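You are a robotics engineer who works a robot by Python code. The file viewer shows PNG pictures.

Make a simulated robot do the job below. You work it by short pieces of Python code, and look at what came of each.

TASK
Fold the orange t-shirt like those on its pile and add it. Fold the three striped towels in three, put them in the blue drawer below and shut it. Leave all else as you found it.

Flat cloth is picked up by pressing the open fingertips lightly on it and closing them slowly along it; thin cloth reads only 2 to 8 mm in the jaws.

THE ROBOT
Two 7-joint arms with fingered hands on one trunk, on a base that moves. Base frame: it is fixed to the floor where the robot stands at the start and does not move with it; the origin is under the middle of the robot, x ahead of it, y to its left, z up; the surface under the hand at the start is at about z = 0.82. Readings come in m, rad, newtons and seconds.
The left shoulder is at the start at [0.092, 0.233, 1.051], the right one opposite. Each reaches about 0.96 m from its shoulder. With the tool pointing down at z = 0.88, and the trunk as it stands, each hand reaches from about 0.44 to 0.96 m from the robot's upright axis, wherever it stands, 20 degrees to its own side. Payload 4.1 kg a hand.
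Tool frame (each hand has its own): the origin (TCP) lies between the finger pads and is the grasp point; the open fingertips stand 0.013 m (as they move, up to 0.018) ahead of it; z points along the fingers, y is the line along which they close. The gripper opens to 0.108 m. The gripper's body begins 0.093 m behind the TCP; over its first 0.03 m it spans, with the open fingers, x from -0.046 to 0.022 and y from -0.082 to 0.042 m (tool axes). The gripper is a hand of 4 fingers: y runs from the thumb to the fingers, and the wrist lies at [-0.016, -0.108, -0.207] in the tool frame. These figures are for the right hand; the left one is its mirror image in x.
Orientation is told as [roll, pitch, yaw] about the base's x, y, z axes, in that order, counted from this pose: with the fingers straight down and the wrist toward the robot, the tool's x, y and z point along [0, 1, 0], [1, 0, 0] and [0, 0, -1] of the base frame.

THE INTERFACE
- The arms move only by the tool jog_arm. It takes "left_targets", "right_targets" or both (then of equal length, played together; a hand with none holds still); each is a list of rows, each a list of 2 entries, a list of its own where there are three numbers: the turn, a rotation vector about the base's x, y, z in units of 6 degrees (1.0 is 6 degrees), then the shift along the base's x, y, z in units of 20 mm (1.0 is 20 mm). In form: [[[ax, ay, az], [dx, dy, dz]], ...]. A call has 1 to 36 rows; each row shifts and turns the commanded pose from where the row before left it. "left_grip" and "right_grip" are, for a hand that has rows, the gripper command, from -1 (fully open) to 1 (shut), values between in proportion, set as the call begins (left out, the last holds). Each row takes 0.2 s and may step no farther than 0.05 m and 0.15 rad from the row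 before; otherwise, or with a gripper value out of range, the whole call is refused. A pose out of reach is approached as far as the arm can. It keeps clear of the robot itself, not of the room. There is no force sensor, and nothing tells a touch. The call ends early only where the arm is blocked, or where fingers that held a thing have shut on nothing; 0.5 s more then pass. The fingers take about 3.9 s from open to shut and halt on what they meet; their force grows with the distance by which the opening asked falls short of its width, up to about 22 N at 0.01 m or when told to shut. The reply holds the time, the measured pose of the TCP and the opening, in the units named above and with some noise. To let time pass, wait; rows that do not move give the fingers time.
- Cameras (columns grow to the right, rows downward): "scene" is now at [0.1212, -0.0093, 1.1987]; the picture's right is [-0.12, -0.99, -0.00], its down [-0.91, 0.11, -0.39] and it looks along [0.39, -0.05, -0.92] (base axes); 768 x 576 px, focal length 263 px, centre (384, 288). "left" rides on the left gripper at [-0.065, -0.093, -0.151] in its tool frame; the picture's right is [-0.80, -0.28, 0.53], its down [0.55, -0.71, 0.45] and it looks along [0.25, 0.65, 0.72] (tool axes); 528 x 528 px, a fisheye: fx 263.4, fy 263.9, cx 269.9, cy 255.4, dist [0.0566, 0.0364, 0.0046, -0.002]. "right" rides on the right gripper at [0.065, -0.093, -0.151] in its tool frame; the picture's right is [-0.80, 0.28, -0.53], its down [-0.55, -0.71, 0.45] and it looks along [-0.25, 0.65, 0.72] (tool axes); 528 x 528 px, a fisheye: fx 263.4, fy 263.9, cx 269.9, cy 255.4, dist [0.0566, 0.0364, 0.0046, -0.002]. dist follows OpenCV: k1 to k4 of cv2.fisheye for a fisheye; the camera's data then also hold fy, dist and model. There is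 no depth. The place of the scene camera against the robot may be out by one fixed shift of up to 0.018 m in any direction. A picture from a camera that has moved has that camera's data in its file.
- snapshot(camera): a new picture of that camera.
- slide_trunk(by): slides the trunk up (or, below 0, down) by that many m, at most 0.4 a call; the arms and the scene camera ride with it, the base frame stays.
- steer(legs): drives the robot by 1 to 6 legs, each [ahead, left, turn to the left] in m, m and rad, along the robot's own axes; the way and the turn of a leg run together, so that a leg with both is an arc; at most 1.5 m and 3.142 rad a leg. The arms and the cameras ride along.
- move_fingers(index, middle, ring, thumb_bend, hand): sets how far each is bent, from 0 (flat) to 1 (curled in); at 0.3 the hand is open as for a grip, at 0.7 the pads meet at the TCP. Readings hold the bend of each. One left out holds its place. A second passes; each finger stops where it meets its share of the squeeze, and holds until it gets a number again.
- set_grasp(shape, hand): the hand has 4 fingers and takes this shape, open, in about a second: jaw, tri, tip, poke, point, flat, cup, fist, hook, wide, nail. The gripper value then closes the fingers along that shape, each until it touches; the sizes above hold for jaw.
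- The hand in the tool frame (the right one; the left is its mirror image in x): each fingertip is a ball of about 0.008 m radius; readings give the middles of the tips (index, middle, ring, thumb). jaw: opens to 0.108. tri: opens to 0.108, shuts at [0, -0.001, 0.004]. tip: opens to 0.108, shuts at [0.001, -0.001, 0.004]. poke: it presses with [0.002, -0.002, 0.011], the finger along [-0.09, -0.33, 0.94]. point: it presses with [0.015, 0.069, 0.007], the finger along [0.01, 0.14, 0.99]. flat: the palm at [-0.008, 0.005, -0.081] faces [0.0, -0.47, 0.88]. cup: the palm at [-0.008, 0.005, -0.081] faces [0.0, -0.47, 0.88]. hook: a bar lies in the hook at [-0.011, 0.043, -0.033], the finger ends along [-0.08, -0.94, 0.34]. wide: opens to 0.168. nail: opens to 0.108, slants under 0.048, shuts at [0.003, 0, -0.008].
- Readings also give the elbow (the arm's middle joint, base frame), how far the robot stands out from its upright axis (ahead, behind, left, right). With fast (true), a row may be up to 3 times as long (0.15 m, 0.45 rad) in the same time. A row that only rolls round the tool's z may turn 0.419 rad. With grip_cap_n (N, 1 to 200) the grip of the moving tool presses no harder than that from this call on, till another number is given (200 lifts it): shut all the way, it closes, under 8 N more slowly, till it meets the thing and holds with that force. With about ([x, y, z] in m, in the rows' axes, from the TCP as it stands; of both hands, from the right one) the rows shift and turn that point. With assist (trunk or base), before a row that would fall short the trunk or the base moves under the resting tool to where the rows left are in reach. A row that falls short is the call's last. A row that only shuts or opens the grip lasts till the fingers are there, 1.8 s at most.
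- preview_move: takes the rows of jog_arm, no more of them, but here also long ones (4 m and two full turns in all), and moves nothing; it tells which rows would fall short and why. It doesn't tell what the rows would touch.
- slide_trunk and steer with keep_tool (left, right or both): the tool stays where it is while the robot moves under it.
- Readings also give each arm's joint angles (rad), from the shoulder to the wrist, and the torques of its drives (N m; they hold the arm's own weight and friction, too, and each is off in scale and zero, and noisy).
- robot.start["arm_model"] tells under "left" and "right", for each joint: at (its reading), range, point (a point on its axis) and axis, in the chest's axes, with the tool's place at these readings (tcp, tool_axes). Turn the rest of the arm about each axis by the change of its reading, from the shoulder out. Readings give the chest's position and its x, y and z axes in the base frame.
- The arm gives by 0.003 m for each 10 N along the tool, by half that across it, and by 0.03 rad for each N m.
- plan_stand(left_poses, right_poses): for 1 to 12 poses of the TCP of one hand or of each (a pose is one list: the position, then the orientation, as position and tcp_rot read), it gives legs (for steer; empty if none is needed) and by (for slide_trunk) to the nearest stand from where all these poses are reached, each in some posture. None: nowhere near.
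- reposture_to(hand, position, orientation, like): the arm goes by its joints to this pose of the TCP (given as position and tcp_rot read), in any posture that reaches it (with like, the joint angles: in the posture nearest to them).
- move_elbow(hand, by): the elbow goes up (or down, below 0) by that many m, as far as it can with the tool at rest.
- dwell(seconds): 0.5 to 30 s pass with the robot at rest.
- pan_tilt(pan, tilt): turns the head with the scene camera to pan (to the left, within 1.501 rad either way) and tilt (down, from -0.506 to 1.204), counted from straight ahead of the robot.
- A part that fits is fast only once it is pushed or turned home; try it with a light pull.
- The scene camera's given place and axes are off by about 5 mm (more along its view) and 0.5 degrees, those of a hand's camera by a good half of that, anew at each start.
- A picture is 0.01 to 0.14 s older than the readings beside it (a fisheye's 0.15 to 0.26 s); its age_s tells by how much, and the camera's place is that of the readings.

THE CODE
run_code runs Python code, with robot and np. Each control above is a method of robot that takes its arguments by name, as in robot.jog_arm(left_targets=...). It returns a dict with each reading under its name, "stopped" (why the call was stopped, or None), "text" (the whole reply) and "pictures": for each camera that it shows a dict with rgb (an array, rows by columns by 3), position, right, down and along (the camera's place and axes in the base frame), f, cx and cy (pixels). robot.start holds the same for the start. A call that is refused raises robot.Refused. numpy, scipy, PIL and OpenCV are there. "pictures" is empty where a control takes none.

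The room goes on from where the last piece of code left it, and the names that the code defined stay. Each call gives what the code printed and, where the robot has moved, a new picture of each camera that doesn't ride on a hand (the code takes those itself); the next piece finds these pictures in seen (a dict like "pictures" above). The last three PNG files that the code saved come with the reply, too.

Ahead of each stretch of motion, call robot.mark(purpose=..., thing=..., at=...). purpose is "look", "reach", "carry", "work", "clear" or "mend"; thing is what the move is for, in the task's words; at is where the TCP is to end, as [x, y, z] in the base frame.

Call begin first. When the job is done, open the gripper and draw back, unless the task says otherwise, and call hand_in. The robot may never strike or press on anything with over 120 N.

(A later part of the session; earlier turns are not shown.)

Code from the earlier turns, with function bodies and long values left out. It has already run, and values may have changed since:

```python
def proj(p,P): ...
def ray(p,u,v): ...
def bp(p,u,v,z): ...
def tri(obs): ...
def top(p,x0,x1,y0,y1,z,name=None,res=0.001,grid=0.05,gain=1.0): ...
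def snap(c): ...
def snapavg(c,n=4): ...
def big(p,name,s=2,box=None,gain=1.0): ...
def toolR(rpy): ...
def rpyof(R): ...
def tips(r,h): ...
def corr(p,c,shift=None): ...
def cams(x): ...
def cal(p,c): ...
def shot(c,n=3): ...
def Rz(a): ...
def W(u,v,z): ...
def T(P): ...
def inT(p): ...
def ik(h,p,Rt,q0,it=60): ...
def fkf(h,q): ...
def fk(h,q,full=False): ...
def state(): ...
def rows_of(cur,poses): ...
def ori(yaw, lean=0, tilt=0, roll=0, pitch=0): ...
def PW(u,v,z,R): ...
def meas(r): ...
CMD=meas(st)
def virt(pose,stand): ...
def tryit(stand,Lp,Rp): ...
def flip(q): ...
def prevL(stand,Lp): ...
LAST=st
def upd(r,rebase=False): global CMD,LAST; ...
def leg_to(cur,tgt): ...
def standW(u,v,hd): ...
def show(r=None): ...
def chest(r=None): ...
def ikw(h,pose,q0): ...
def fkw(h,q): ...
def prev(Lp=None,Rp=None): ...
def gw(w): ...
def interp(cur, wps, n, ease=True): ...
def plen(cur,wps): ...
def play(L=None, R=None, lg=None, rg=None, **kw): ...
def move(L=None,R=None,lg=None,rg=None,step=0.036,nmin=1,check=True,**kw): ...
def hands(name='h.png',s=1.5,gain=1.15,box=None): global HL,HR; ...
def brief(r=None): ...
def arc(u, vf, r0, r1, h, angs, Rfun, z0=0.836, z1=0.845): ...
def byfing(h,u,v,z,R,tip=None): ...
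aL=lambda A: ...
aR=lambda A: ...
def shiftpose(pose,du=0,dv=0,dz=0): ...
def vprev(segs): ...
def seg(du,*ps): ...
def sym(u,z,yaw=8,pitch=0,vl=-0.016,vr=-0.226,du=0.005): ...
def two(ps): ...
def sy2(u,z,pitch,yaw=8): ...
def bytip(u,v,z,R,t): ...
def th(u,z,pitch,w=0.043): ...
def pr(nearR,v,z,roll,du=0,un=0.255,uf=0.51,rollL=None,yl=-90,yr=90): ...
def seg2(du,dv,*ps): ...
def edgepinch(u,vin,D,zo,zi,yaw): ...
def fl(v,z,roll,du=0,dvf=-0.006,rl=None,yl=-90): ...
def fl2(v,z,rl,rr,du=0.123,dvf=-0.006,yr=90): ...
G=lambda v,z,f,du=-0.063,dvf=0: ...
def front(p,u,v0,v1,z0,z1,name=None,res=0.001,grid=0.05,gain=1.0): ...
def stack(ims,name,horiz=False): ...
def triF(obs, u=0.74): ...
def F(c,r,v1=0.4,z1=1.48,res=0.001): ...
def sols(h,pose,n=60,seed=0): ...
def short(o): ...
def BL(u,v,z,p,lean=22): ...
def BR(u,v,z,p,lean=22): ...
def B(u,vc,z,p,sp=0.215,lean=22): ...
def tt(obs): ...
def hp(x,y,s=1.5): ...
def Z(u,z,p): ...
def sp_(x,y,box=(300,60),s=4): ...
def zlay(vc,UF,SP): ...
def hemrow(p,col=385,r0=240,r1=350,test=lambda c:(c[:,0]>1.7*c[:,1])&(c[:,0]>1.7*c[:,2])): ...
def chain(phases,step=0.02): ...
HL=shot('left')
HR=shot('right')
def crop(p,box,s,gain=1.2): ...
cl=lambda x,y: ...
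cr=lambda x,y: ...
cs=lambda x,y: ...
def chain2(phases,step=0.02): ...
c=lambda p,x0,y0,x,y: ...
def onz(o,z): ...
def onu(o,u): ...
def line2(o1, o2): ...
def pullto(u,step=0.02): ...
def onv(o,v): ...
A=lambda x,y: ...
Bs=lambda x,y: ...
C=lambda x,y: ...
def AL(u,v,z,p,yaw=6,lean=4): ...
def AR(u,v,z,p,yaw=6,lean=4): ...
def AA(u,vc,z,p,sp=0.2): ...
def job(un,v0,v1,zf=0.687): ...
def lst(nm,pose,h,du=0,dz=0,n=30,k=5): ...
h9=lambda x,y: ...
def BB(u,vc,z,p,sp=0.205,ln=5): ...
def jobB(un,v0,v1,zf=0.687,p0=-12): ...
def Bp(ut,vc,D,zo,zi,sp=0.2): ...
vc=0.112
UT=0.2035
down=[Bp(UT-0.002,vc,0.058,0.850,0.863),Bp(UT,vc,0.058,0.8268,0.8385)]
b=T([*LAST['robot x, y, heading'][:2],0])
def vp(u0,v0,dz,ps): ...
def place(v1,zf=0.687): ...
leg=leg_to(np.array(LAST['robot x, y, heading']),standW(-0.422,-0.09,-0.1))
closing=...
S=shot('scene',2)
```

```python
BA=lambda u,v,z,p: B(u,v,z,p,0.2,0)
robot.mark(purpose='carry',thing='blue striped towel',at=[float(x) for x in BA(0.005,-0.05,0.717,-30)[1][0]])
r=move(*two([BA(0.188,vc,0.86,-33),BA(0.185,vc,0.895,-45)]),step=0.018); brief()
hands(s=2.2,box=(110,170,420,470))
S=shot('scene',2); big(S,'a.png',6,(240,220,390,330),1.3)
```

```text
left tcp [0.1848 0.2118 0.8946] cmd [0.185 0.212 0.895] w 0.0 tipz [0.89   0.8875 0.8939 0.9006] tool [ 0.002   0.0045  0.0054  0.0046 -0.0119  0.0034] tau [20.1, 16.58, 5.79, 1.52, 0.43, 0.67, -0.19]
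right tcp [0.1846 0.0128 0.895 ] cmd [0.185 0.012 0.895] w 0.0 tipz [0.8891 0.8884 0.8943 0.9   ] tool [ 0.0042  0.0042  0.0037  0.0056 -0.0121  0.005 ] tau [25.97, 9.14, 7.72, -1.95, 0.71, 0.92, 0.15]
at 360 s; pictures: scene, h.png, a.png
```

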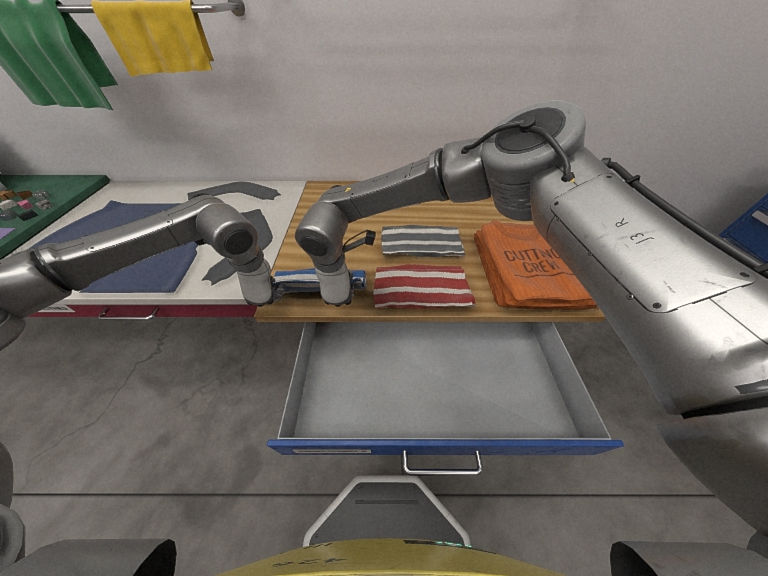

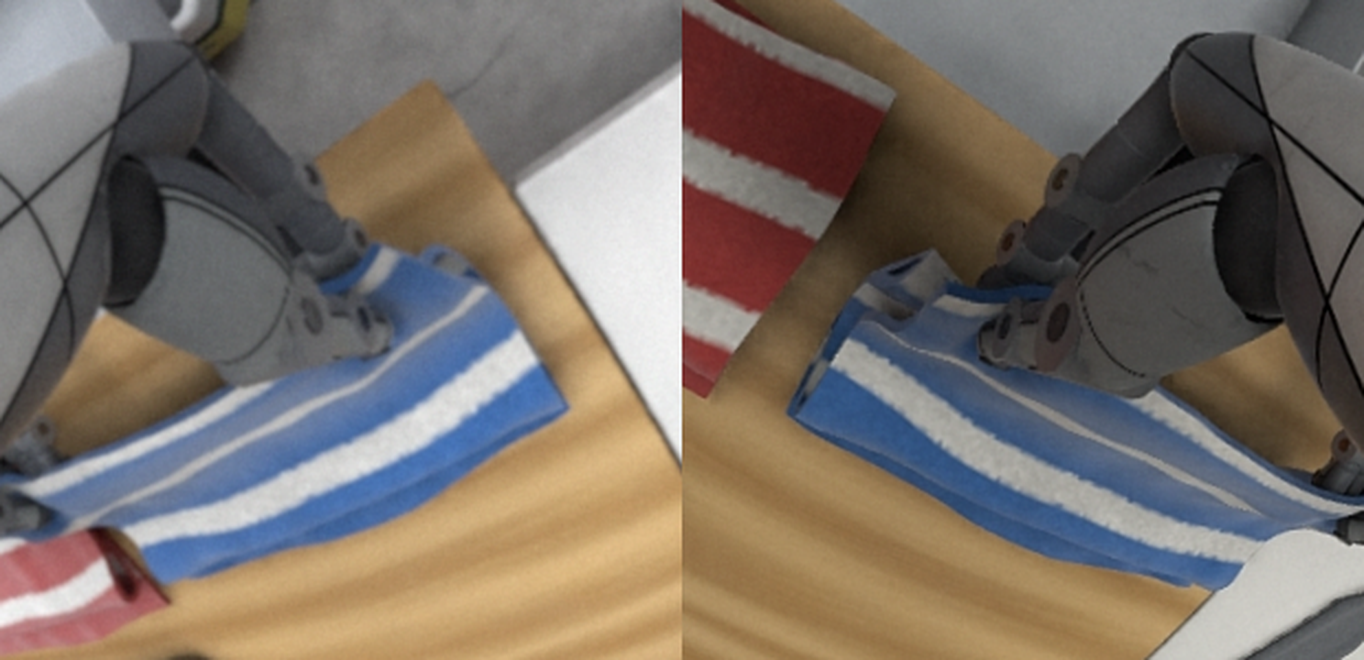

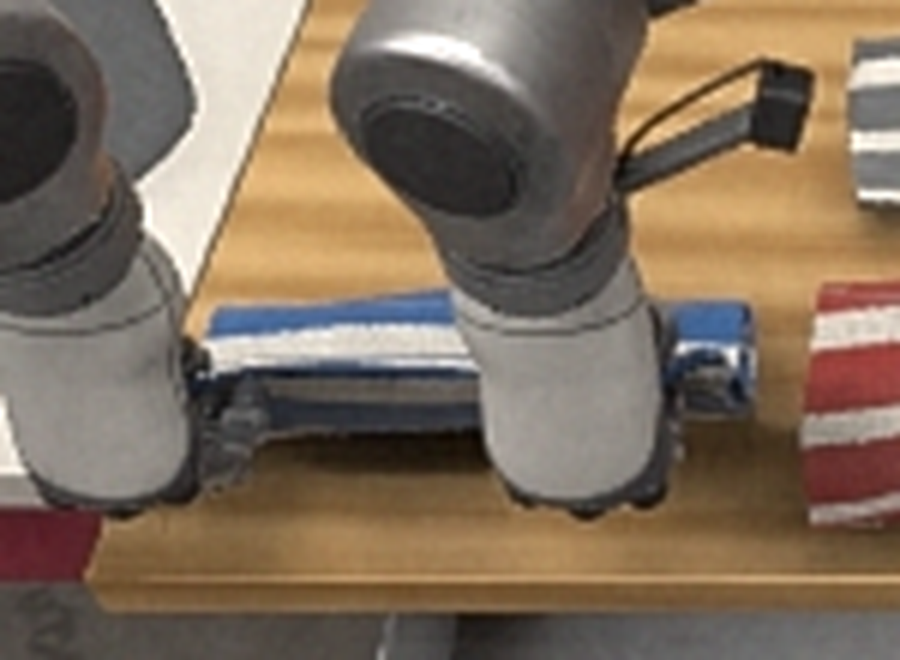

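```python
v1=-0.05
r=move(*two([BA(0.18,vc,0.945,-52),BA(0.15,0.105,0.985,-56),BA(0.08,0.06,0.98,-58),BA(0.055,-0.01,0.945,-60),BA(0.055,v1,0.89,-62)]),step=0.026); brief()
hands()
S=shot('scene',2); big(S,'a.png',4,(260,270,480,440),1.3)
```

```text
left tcp [0.0544 0.0488 0.8906] cmd [0.055 0.05  0.89 ] w 0.0 tipz [0.8874 0.8837 0.8902 0.8995] tool [ 0.0019  0.0033  0.0054  0.0046 -0.0119  0.0034] tau [17.51, 10.98, 4.12, 3.24, 0.24, 0.67, -0.23]
right tcp [ 0.0547 -0.1505  0.8907] cmd [ 0.055 -0.15   0.89 ] w 0.0 tipz [0.8859 0.8848 0.8901 0.899 ] tool [ 0.0025  0.0054  0.0037  0.0056 -0.0121  0.005 ] tau [21.13, 7.19, 5.26, 1.36, 0.67, 1.15, 0.18]
at 365 s; pictures: scene, h.png, a.png
```

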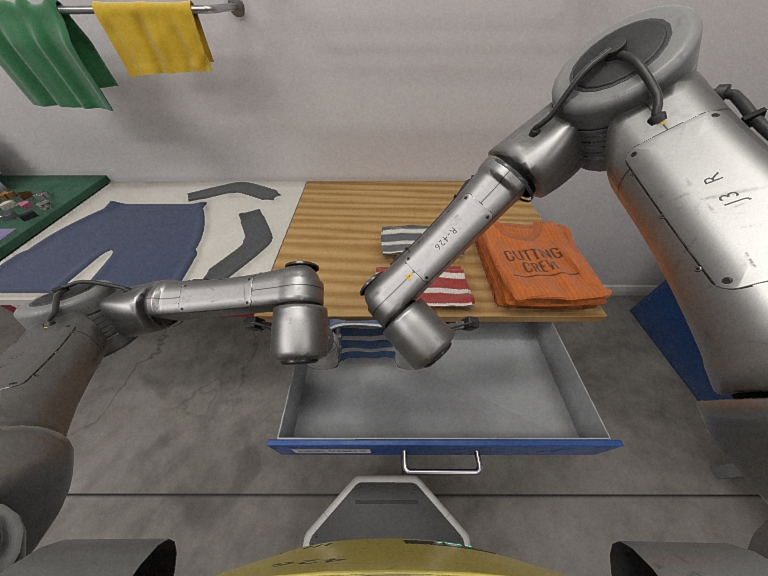

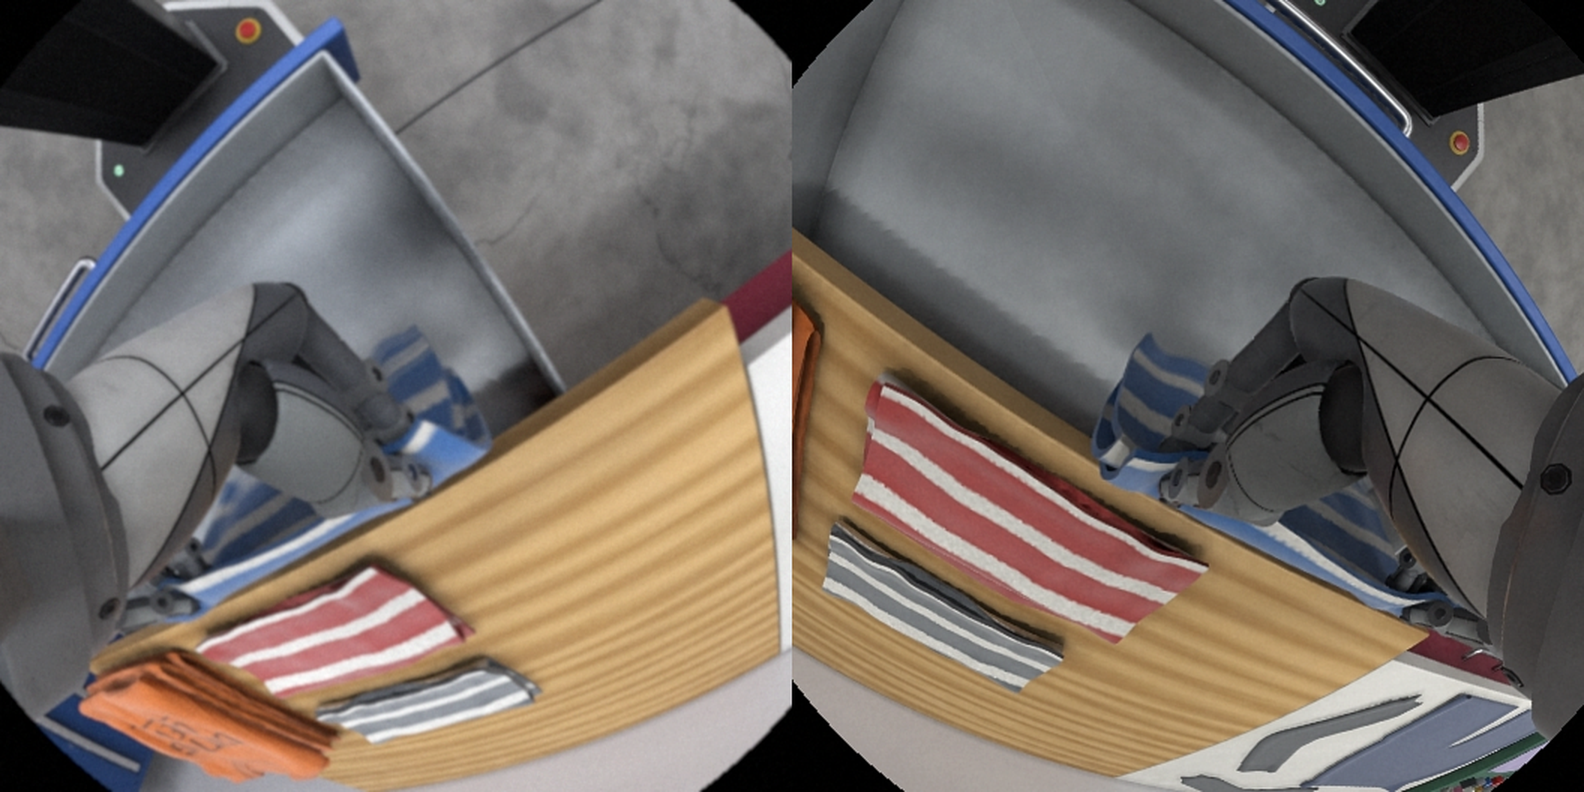

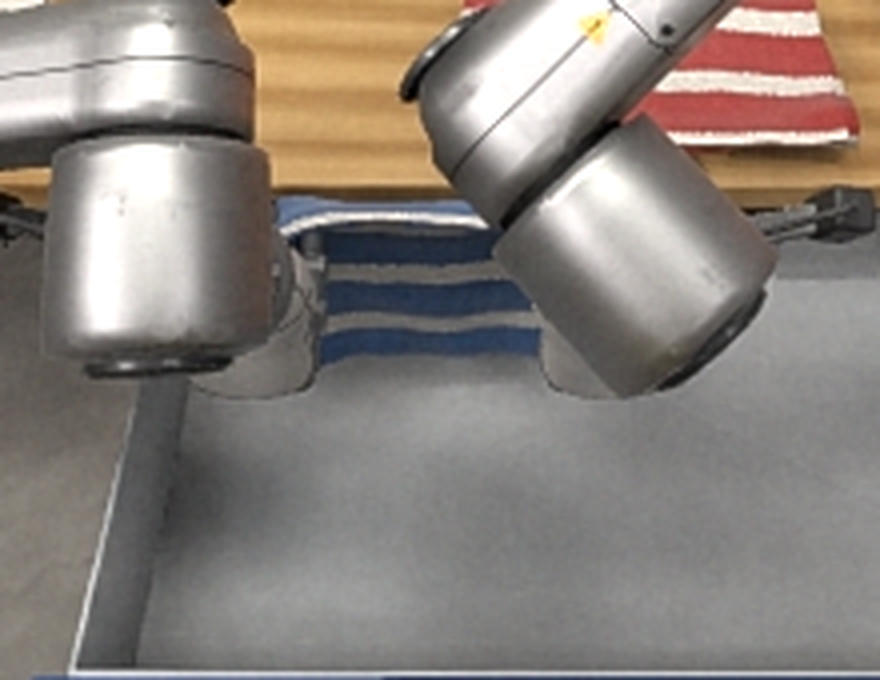

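```python
S=shot('scene',2); hands(s=2.6,box=(150,190,380,370),gain=1.5)
sb=(S,260+430/4-0.4,270+356/4-0.4)
print(line2(hp(415,327),sb),line2(hp(1147,333),sb))
print(onv(hp(415,327),0.082),onv(hp(1147,333),-0.188))
print('floor corner',tt([hp(343,97),(S,293,436)]), onv(hp(343,97),0.137))
```

```text
[0.0219 0.8135] [0.0708 0.713 ]
[0.0214 0.082  0.8155] [ 0.0581 -0.188   0.7519]
floor corner (array([-0.1308,  0.1299,  0.7319]), [[-1.9, 4.5], [-2.4, 1.0]]) [-0.1467  0.137   0.6895]
at 365 s; pictures: h.png
```

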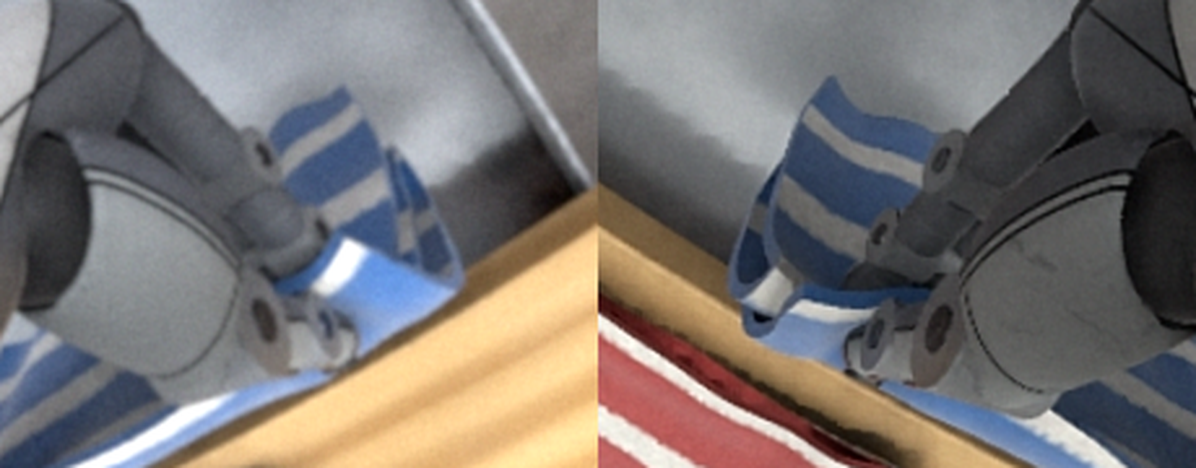

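```python
UE=0.10; ZF=0.689
ph=[BA(0.085,v1,0.865,-62),BA(0.10,v1,0.835,-62),BA(UE+0.003,v1,ZF+0.126,-62)]
ph2=[BA(UE-0.035,v1,ZF+0.119,-62),BA(UE-0.075,v1,ZF+0.099,-56)]
Ls,Rs=chain2([ph,ph2],0.014); o=prev(Ls,Rs); print(o)
if 'every row is in reach' in o:
    r=play(Ls,Rs); brief()
    hands(s=2.6,box=(150,190,410,420),gain=1.5)
    S=shot('scene',2); big(S,'a.png',4,(260,290,480,450),1.4)
```

```text
every row is in reach
left tcp [0.0246 0.0498 0.7891] cmd [0.025 0.05  0.788] w 0.0 tipz [0.7857 0.7821 0.7886 0.7971] tool [ 0.0019  0.0033  0.0054  0.0046 -0.0119  0.0034] tau [16.77, 10.26, 3.51, 3.53, 0.36, 0.88, -0.21]
right tcp [ 0.0241 -0.1499  0.7886] cmd [ 0.025 -0.15   0.788] w 0.0 tipz [0.7825 0.7824 0.7878 0.7959] tool [ 0.004   0.005   0.0037  0.0056 -0.0121  0.005 ] tau [21.44, 6.99, 4.52, 2.36, 1.07, 0.96, 0.05]
at 368 s; pictures: scene, h.png, a.png
```

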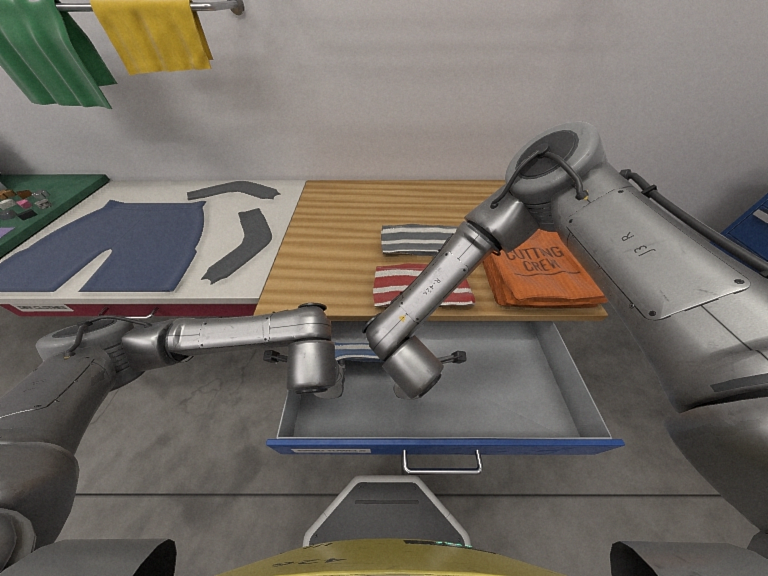

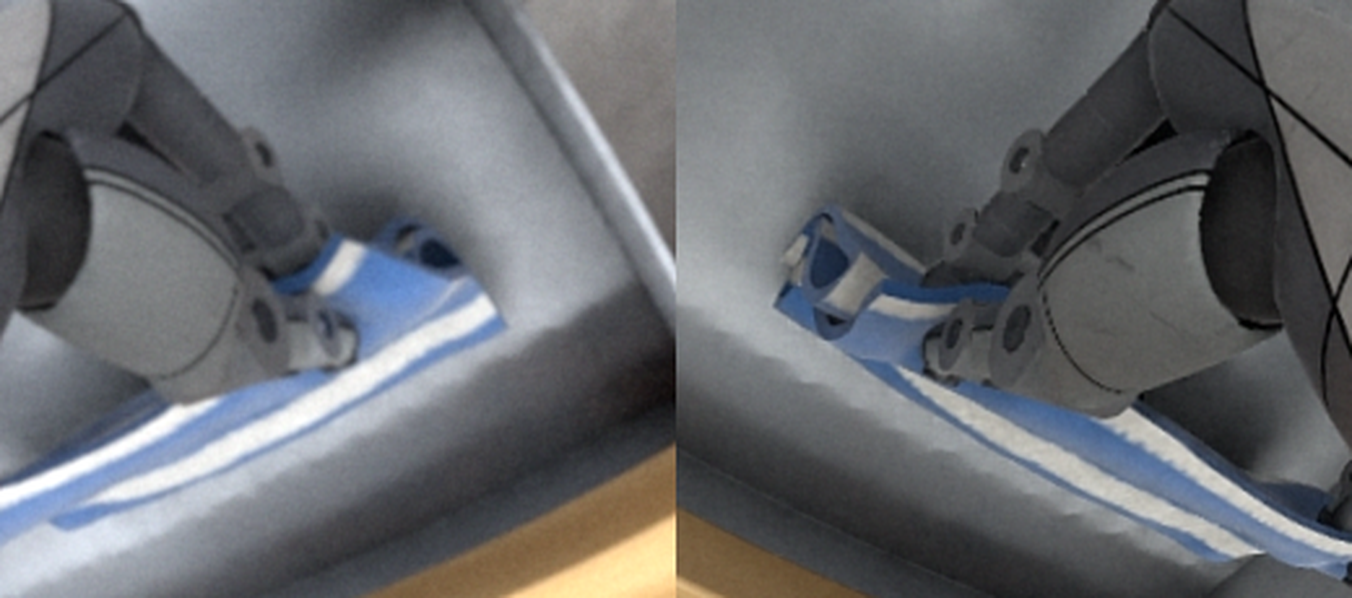

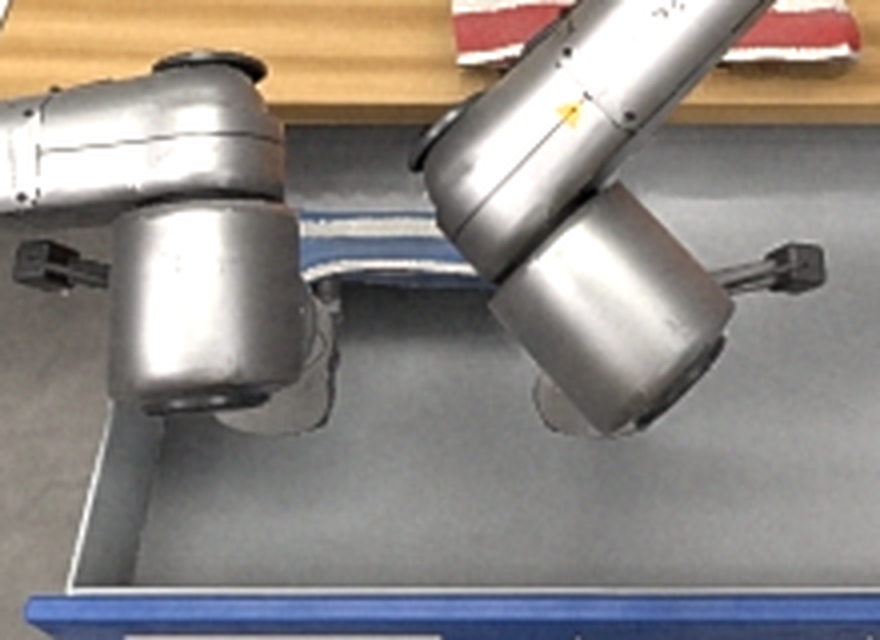

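```python
print(onz((HR,188,305),0.69),onz((HR,190,309),0.705),onz((HL,345,315),0.705),onz((S,260+370/4,290+212/4),0.705))
print('front wall base',onz((S,260+135/4,290+585/4),0.783))
HLk,HRk=HL,HR
stack([top(inT(p),-0.2,0.2,-0.26,0.18,0.69,None,res=0.0007,gain=1.4) for p in (HL,HR)],'a.png',True)
```

```text
[ 0.1129 -0.1838  0.69  ] [ 0.1061 -0.1813  0.705 ] [0.1171 0.0781 0.705 ] [0.1225 0.0105 0.705 ]
front wall base [-0.1406  0.1061  0.783 ]
at 368 s; pictures: a.png
```

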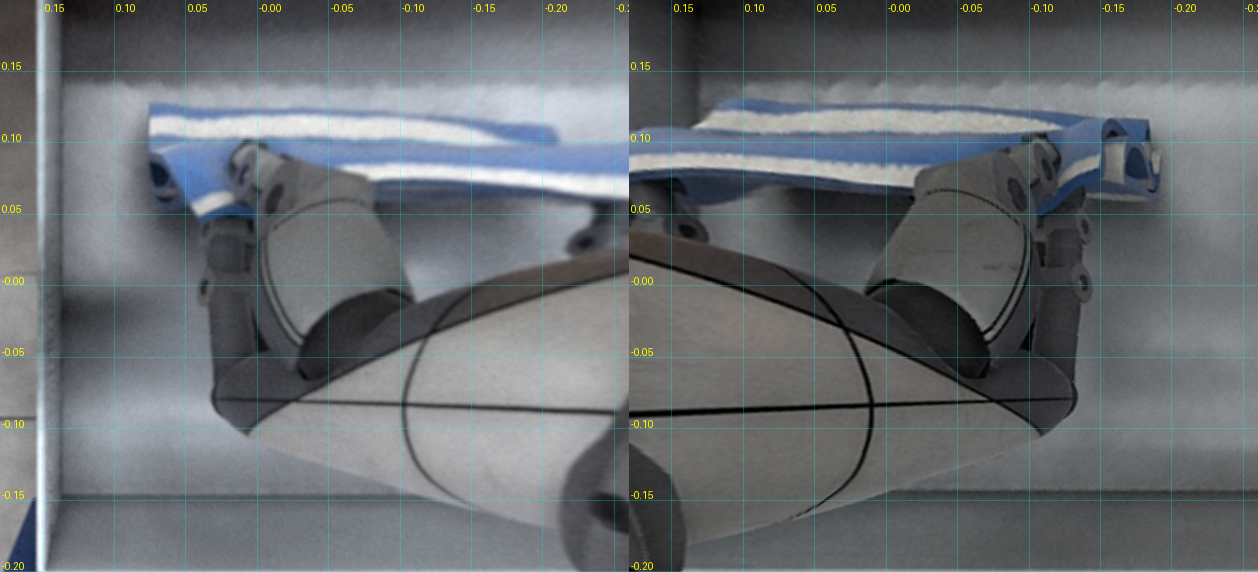

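```python
def putdown(v1,ut,zf):
    r=move(*two([BA(ut+0.002,v1,zf+0.068,-46),BA(ut-0.012,v1,zf+0.04,-36),Bp(ut,v1,0.027,zf+0.0125,zf+0.025)]),step=0.013)
    return r
def letgo(v1,ut,zf):
    seq=[Bp(ut,v1,D,zf+zo,zf+zi) for D,zo,zi in ((0.027,0.0125,0.025),(0.030,0.012,0.026),(0.035,0.012,0.028),(0.040,0.012,0.030),(0.046,0.012,0.032),(0.051,0.012,0.034),(0.056,0.012,0.036),(0.058,0.012,0.037))]
    seq+=[Bp(ut-0.004,v1,0.058,zf+0.022,zf+0.047),Bp(ut-0.005,v1,0.058,zf+0.042,zf+0.067),Bp(ut-0.003,v1,0.058,zf+0.07,zf+0.095),Bp(ut+0.003,v1,0.058,zf+0.10,zf+0.125)]
    return seq
UT2=0.001
r=putdown(v1,UT2,0.69); brief()
seq=letgo(v1,UT2,0.69); o=prev(*two(seq)); print(o,T(seq[8][0][0]))
if 'every row is in reach' in o:
    robot.mark(purpose='clear',thing='blue striped towel',at=[float(x) for x in seq[-1][1][0]])
    r=play(*two(seq),lg=gw(0.042),rg=gw(0.042)); brief()
    hands(); S=shot('scene',2)
    stack([top(inT(p),-0.16,0.2,-0.26,0.18,0.70,None,res=0.0007,gain=1.4) for p in (HL,HR)],'a.png',True)
```

```text
left tcp [-0.0143  0.0488  0.7134] cmd [-0.0128  0.05    0.7123] w 0.0 tipz [0.7086 0.7073 0.7126 0.7151] tool [ 0.0016  0.0045  0.003   0.0054 -0.0103  0.0035] tau [16.46, 10.38, 3.82, 4.11, 0.6, 0.89, -0.09]
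right tcp [-0.0139 -0.1493  0.7136] cmd [-0.0128 -0.15    0.7123] w 0.0 tipz [0.707  0.7064 0.7121 0.7136] tool [ 0.0043  0.0052  0.0045  0.0058 -0.0113  0.0059] tau [21.96, 7.53, 4.3, 2.78, 0.67, 0.98, 0.27]
every row is in reach [-0.0309  0.05    0.7281]
left tcp [-0.0243  0.0498  0.8067] cmd [-0.0239  0.05    0.8061] w 0.0427 tipz [0.7911 0.7908 0.7946 0.8173] tool [ 0.029   0.0035  0.0288  0.0039 -0.0297  0.0024] tau [19.02, 8.5, 4.01, 3.46, 0.97, 0.34, -0.21]
right tcp [-0.0248 -0.1509  0.8071] cmd [-0.0239 -0.15    0.8061] w 0.0432 tipz [0.7902 0.7908 0.7936 0.8171] tool [ 0.0296  0.0045  0.0293  0.004  -0.0292  0.0029] tau [23.25, 6.19, 6.99, 1.39, 1.0, 0.41, 0.0]
at 375 s; pictures: scene, h.png, a.png
```

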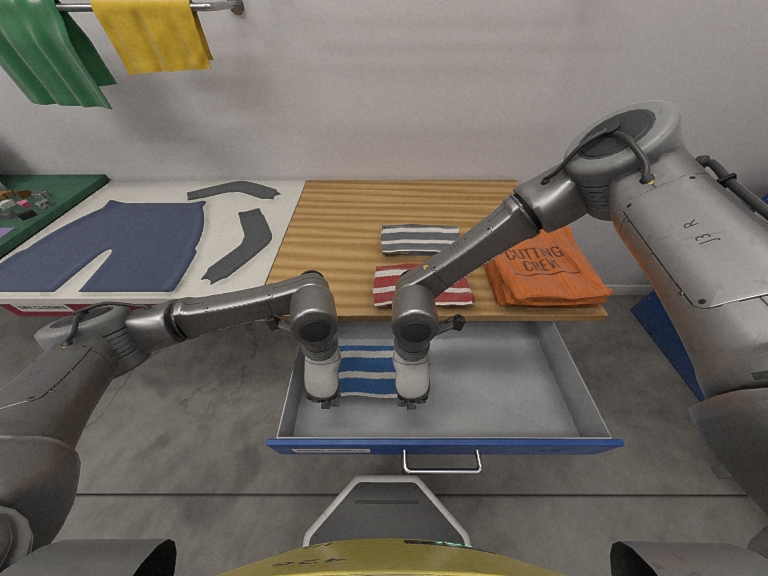

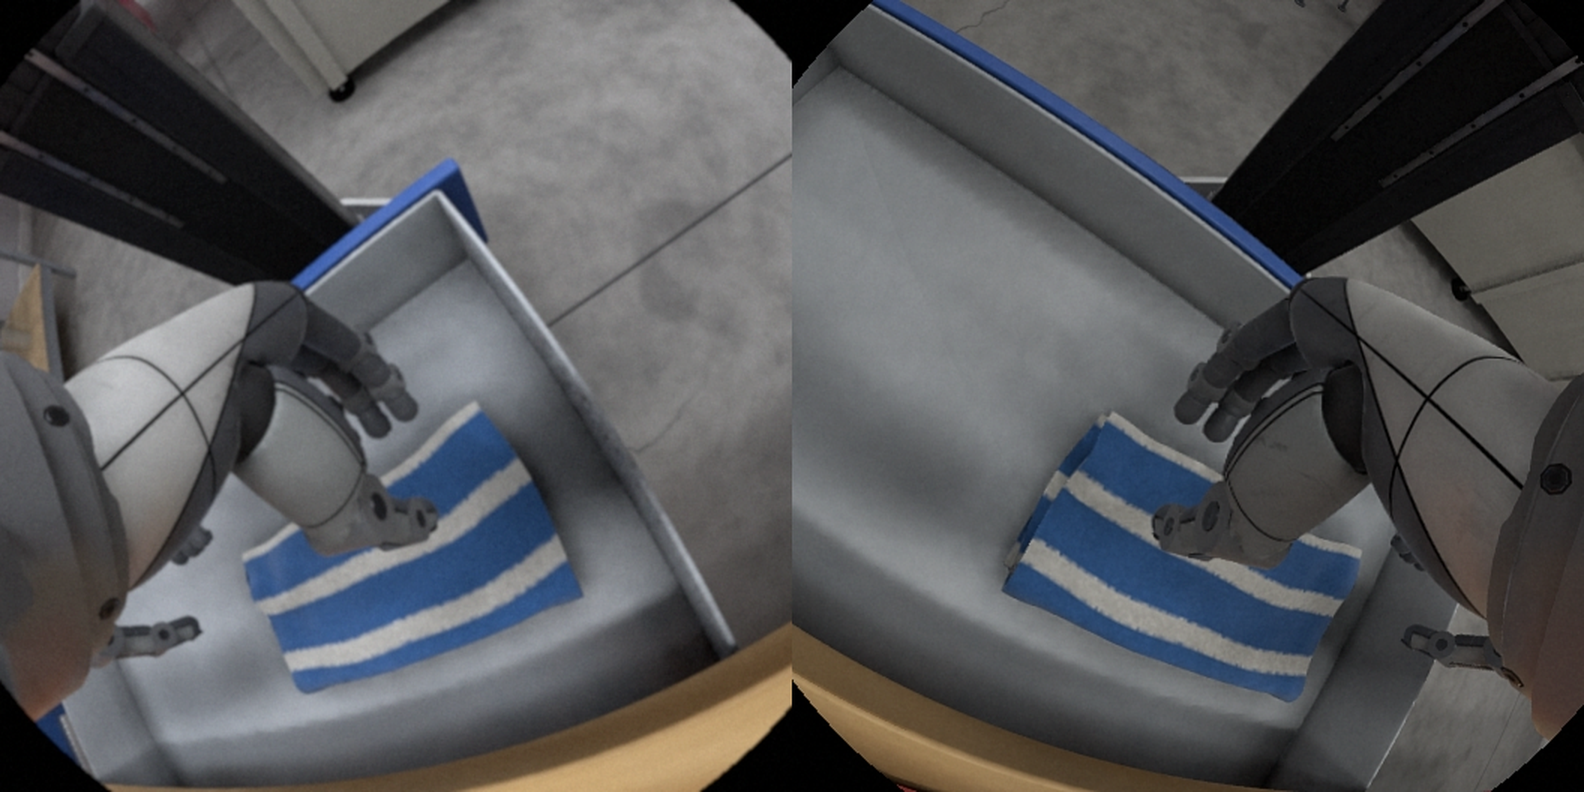

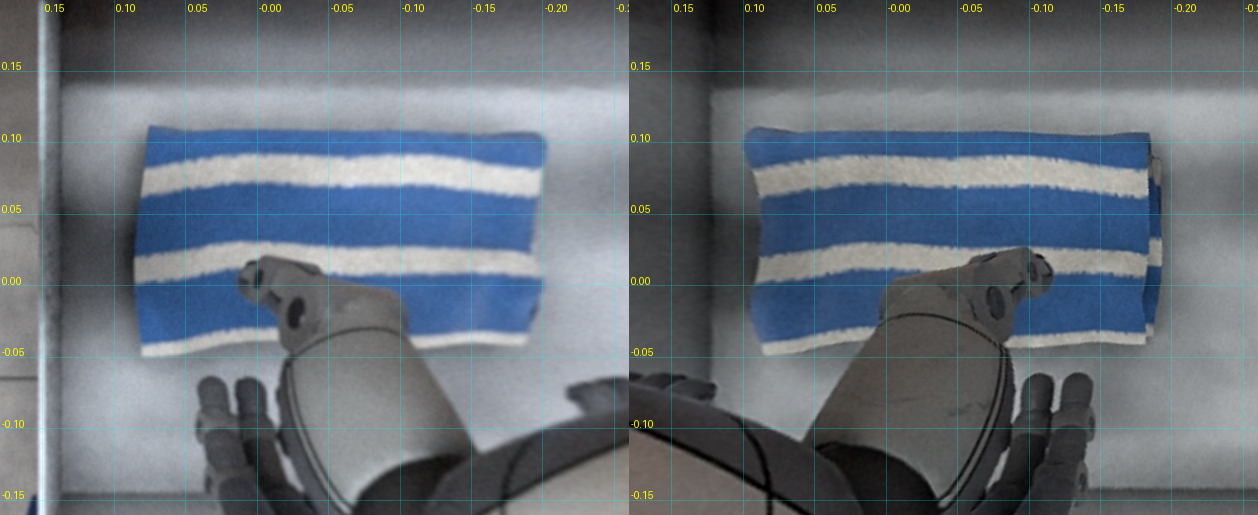

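```python
HL=shot('left',6); HR=shot('right',6)
stack([crop(HR,(125,265,235,420),7,1.7),crop(HL,(300,260,410,415),7,1.4)],'a.png',True)
stack([crop(HRk,(170,255,250,335),9,2.0),crop(HLk,(280,255,360,335),9,1.6)],'b.png',True)
```

```text
at 375 s; pictures: a.png, b.png
```

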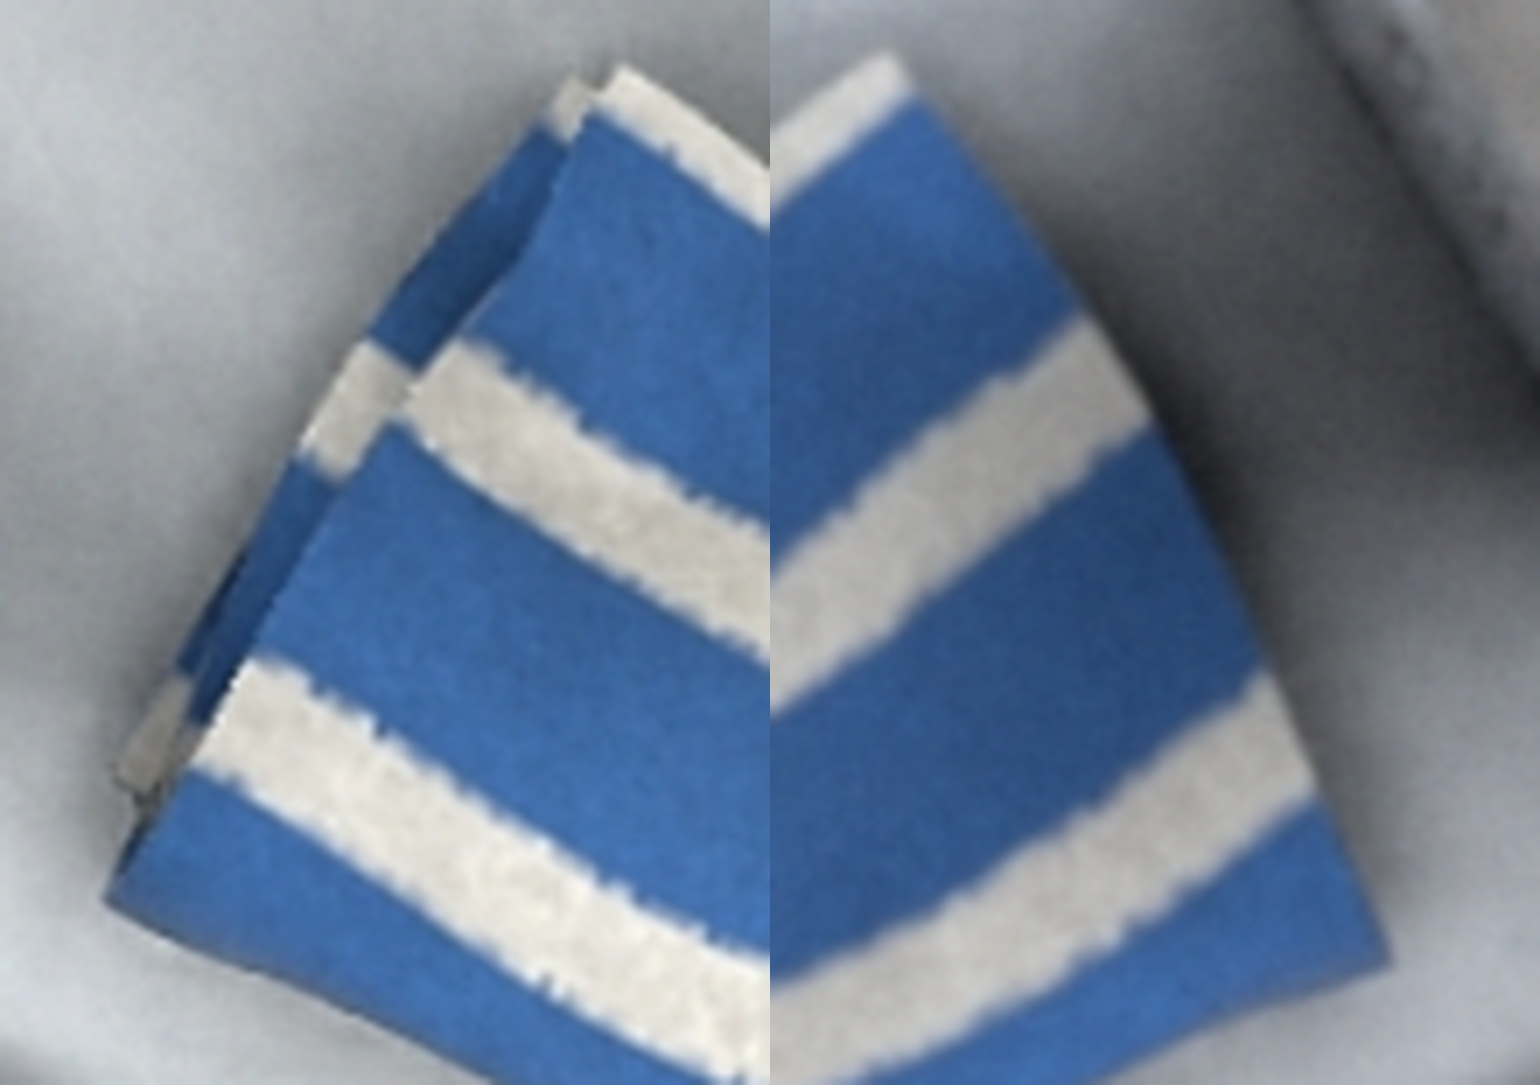

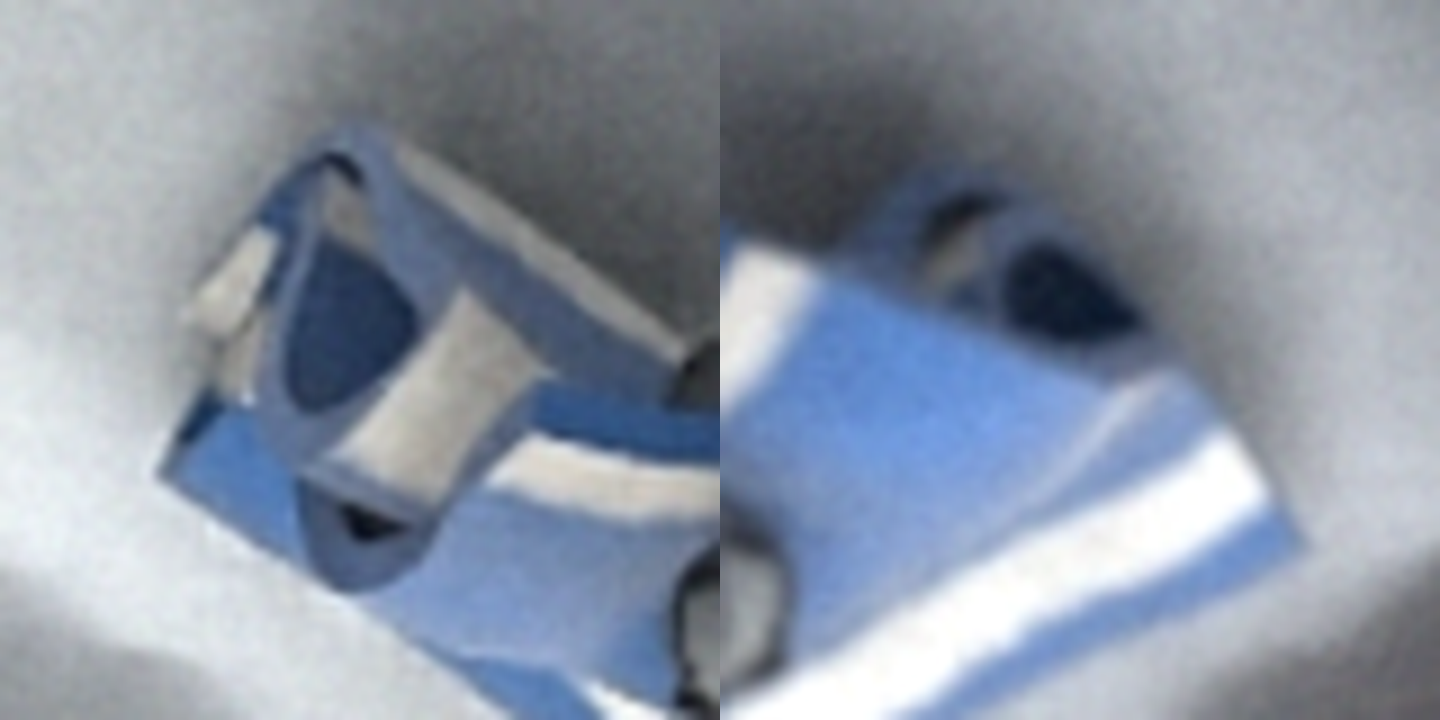

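```python
v1=-0.051; UT3=-0.001; DZ=-0.130
robot.mark(purpose='mend',thing='blue striped towel',at=[float(x) for x in Bp(UT3,v1,0.027,0.8275+DZ,0.839+DZ)[1][0]])
r=move(*two([Bp(UT3-0.001,v1,0.058,0.852+DZ,0.866+DZ),Bp(UT3,v1,0.058,0.8275+DZ,0.839+DZ)]),step=0.016); brief()
hands(s=2.6,box=(130,200,400,420),gain=1.4)
```

```text
left tcp [-0.0312  0.0487  0.7077] cmd [-0.0302  0.049   0.7072] w 0.0427 tipz [0.6986 0.6982 0.7023 0.7112] tool [ 0.029   0.0035  0.0288  0.0039 -0.0297  0.0024] tau [18.15, 7.71, 3.53, 4.86, 1.06, 0.38, -0.17]
right tcp [-0.0313 -0.1523  0.7077] cmd [-0.0302 -0.151   0.7072] w 0.0432 tipz [0.6992 0.6979 0.7007 0.7107] tool [ 0.0276  0.003   0.0293  0.004  -0.0292  0.0029] tau [23.82, 6.25, 6.67, 2.89, 1.0, 0.51, 0.05]
at 377 s; pictures: scene, h.png
```

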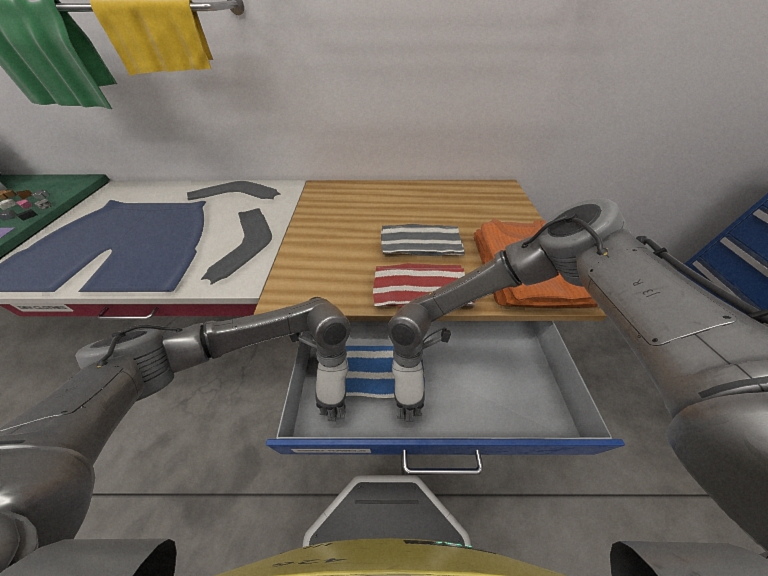

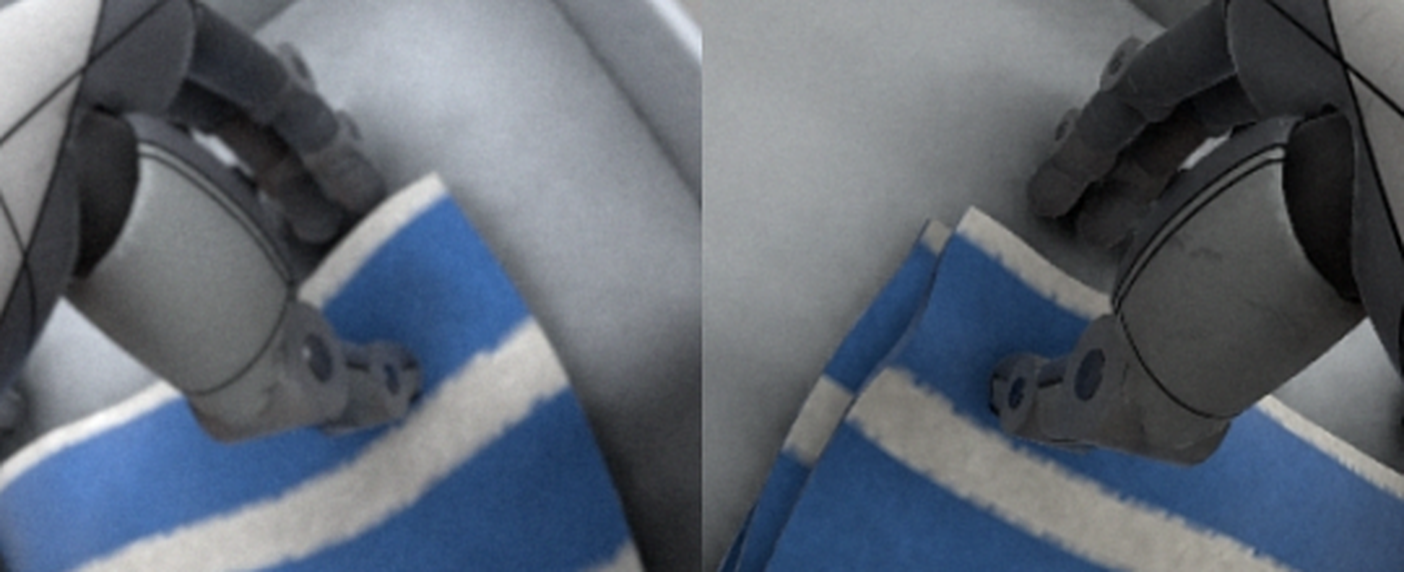

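```python
for k in range(3):
    DZ-=0.002
    r=play(*two([Bp(UT3,v1,0.058,0.8275+DZ,0.839+DZ)]))
    e=[r[h+'_position'][2]-CMD[h][0][2] for h in('left','right')]; print(DZ,np.round(e,4),r['left_joint torques'][:4],r['right_joint torques'][:4])
    if np.mean(e)>0.0011: break
def closing_(ut,vc,dz): return [Bp(ut,vc,D,zo+dz,0.839+dz) for D,zo in ((0.055,0.8273),(0.0495,0.827),(0.044,0.827),(0.0385,0.827),(0.033,0.827),(0.029,0.8272),(0.027,0.8275),(0.027,0.8275))]
r=play(*two(closing_(UT3,v1,DZ)),lg=1,rg=1); brief()
hands(s=2.6,box=(130,200,400,420),gain=1.4)
```

```text
-0.132 [0.0022 0.0022] [17.4, 6.54, 3.09, 3.81] [22.66, 5.12, 7.31, 2.13]
left tcp [-0.0157  0.0487  0.7057] cmd [-0.0149  0.049   0.7049] w 0.0 tipz [0.6988 0.6988 0.7044 0.7076] tool [ 0.0045  0.0055  0.0027  0.0063 -0.0155  0.0052] tau [17.21, 9.44, 3.55, 4.18, 0.62, 0.4, -0.19]
right tcp [-0.0155 -0.1517  0.7062] cmd [-0.0149 -0.151   0.7049] w 0.0 tipz [0.7006 0.6992 0.705  0.7098] tool [ 0.0033  0.0046  0.0045  0.0056 -0.0174  0.0041] tau [21.96, 6.28, 5.53, 1.89, 0.82, 0.56, 0.03]
at 380 s; pictures: scene, h.png
```

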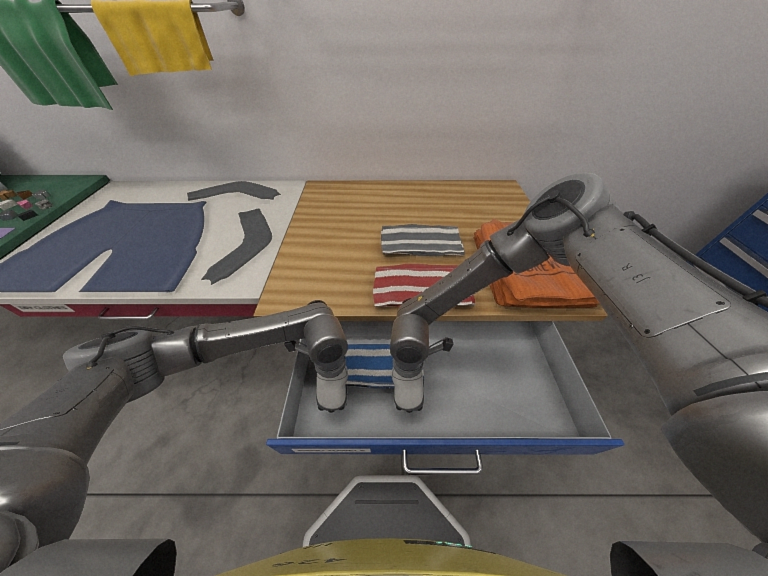

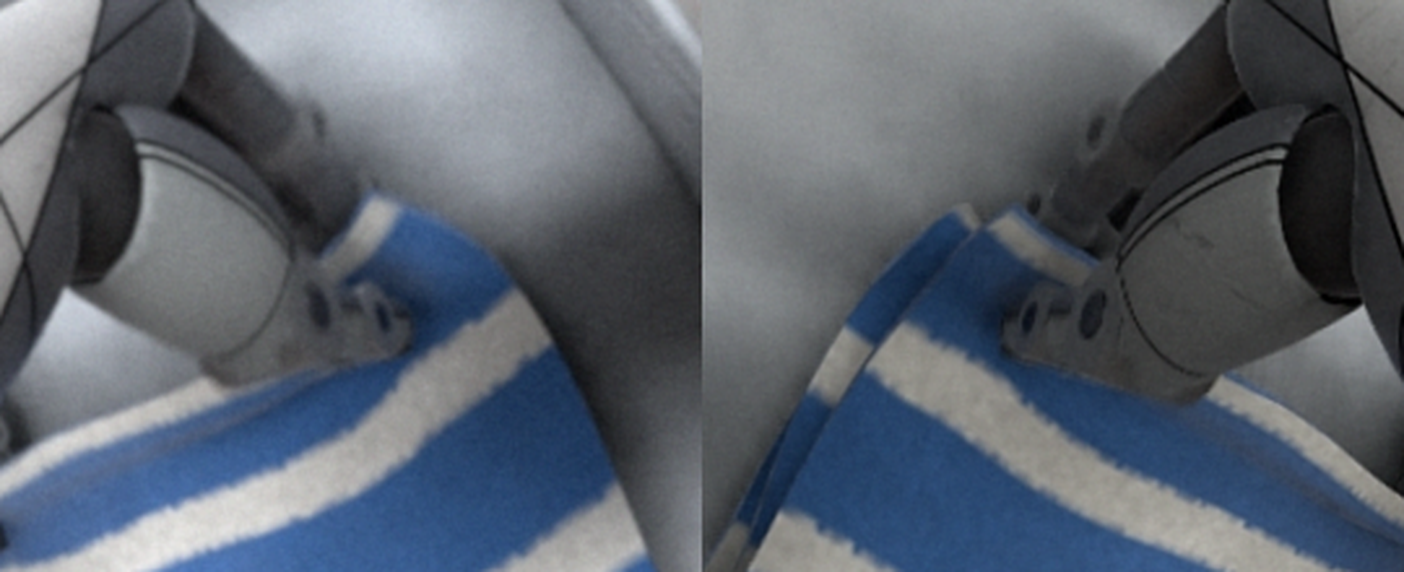

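```python
r=move(*two([BA(-0.008,v1,0.74,-32),BA(0.03,v1,0.80,-42),BA(0.085,v1,0.862,-48)]),step=0.022); brief()
S=shot('scene',3); hands(s=2.6,box=(120,180,400,400),gain=1.5); HLk,HRk,Sk=HL,HR,S
big(S,'a.png',6,(290,290,450,400),1.5)
```

```text
left tcp [0.0852 0.049  0.8622] cmd [0.085 0.049 0.862] w 0.0 tipz [0.8579 0.8582 0.8607 0.8679] tool [ 0.0019  0.0043  0.0011  0.0048 -0.012   0.0047] tau [20.11, 10.29, 4.57, 2.82, 0.43, 0.66, -0.2]
right tcp [ 0.0845 -0.1505  0.8623] cmd [ 0.085 -0.151  0.862] w 0.0 tipz [0.8559 0.8559 0.8615 0.8679] tool [ 0.0037  0.0054  0.0044  0.0047 -0.0113  0.0041] tau [23.34, 6.99, 5.32, 0.44, 0.53, 0.78, 0.1]
at 384 s; pictures: scene, h.png, a.png
```

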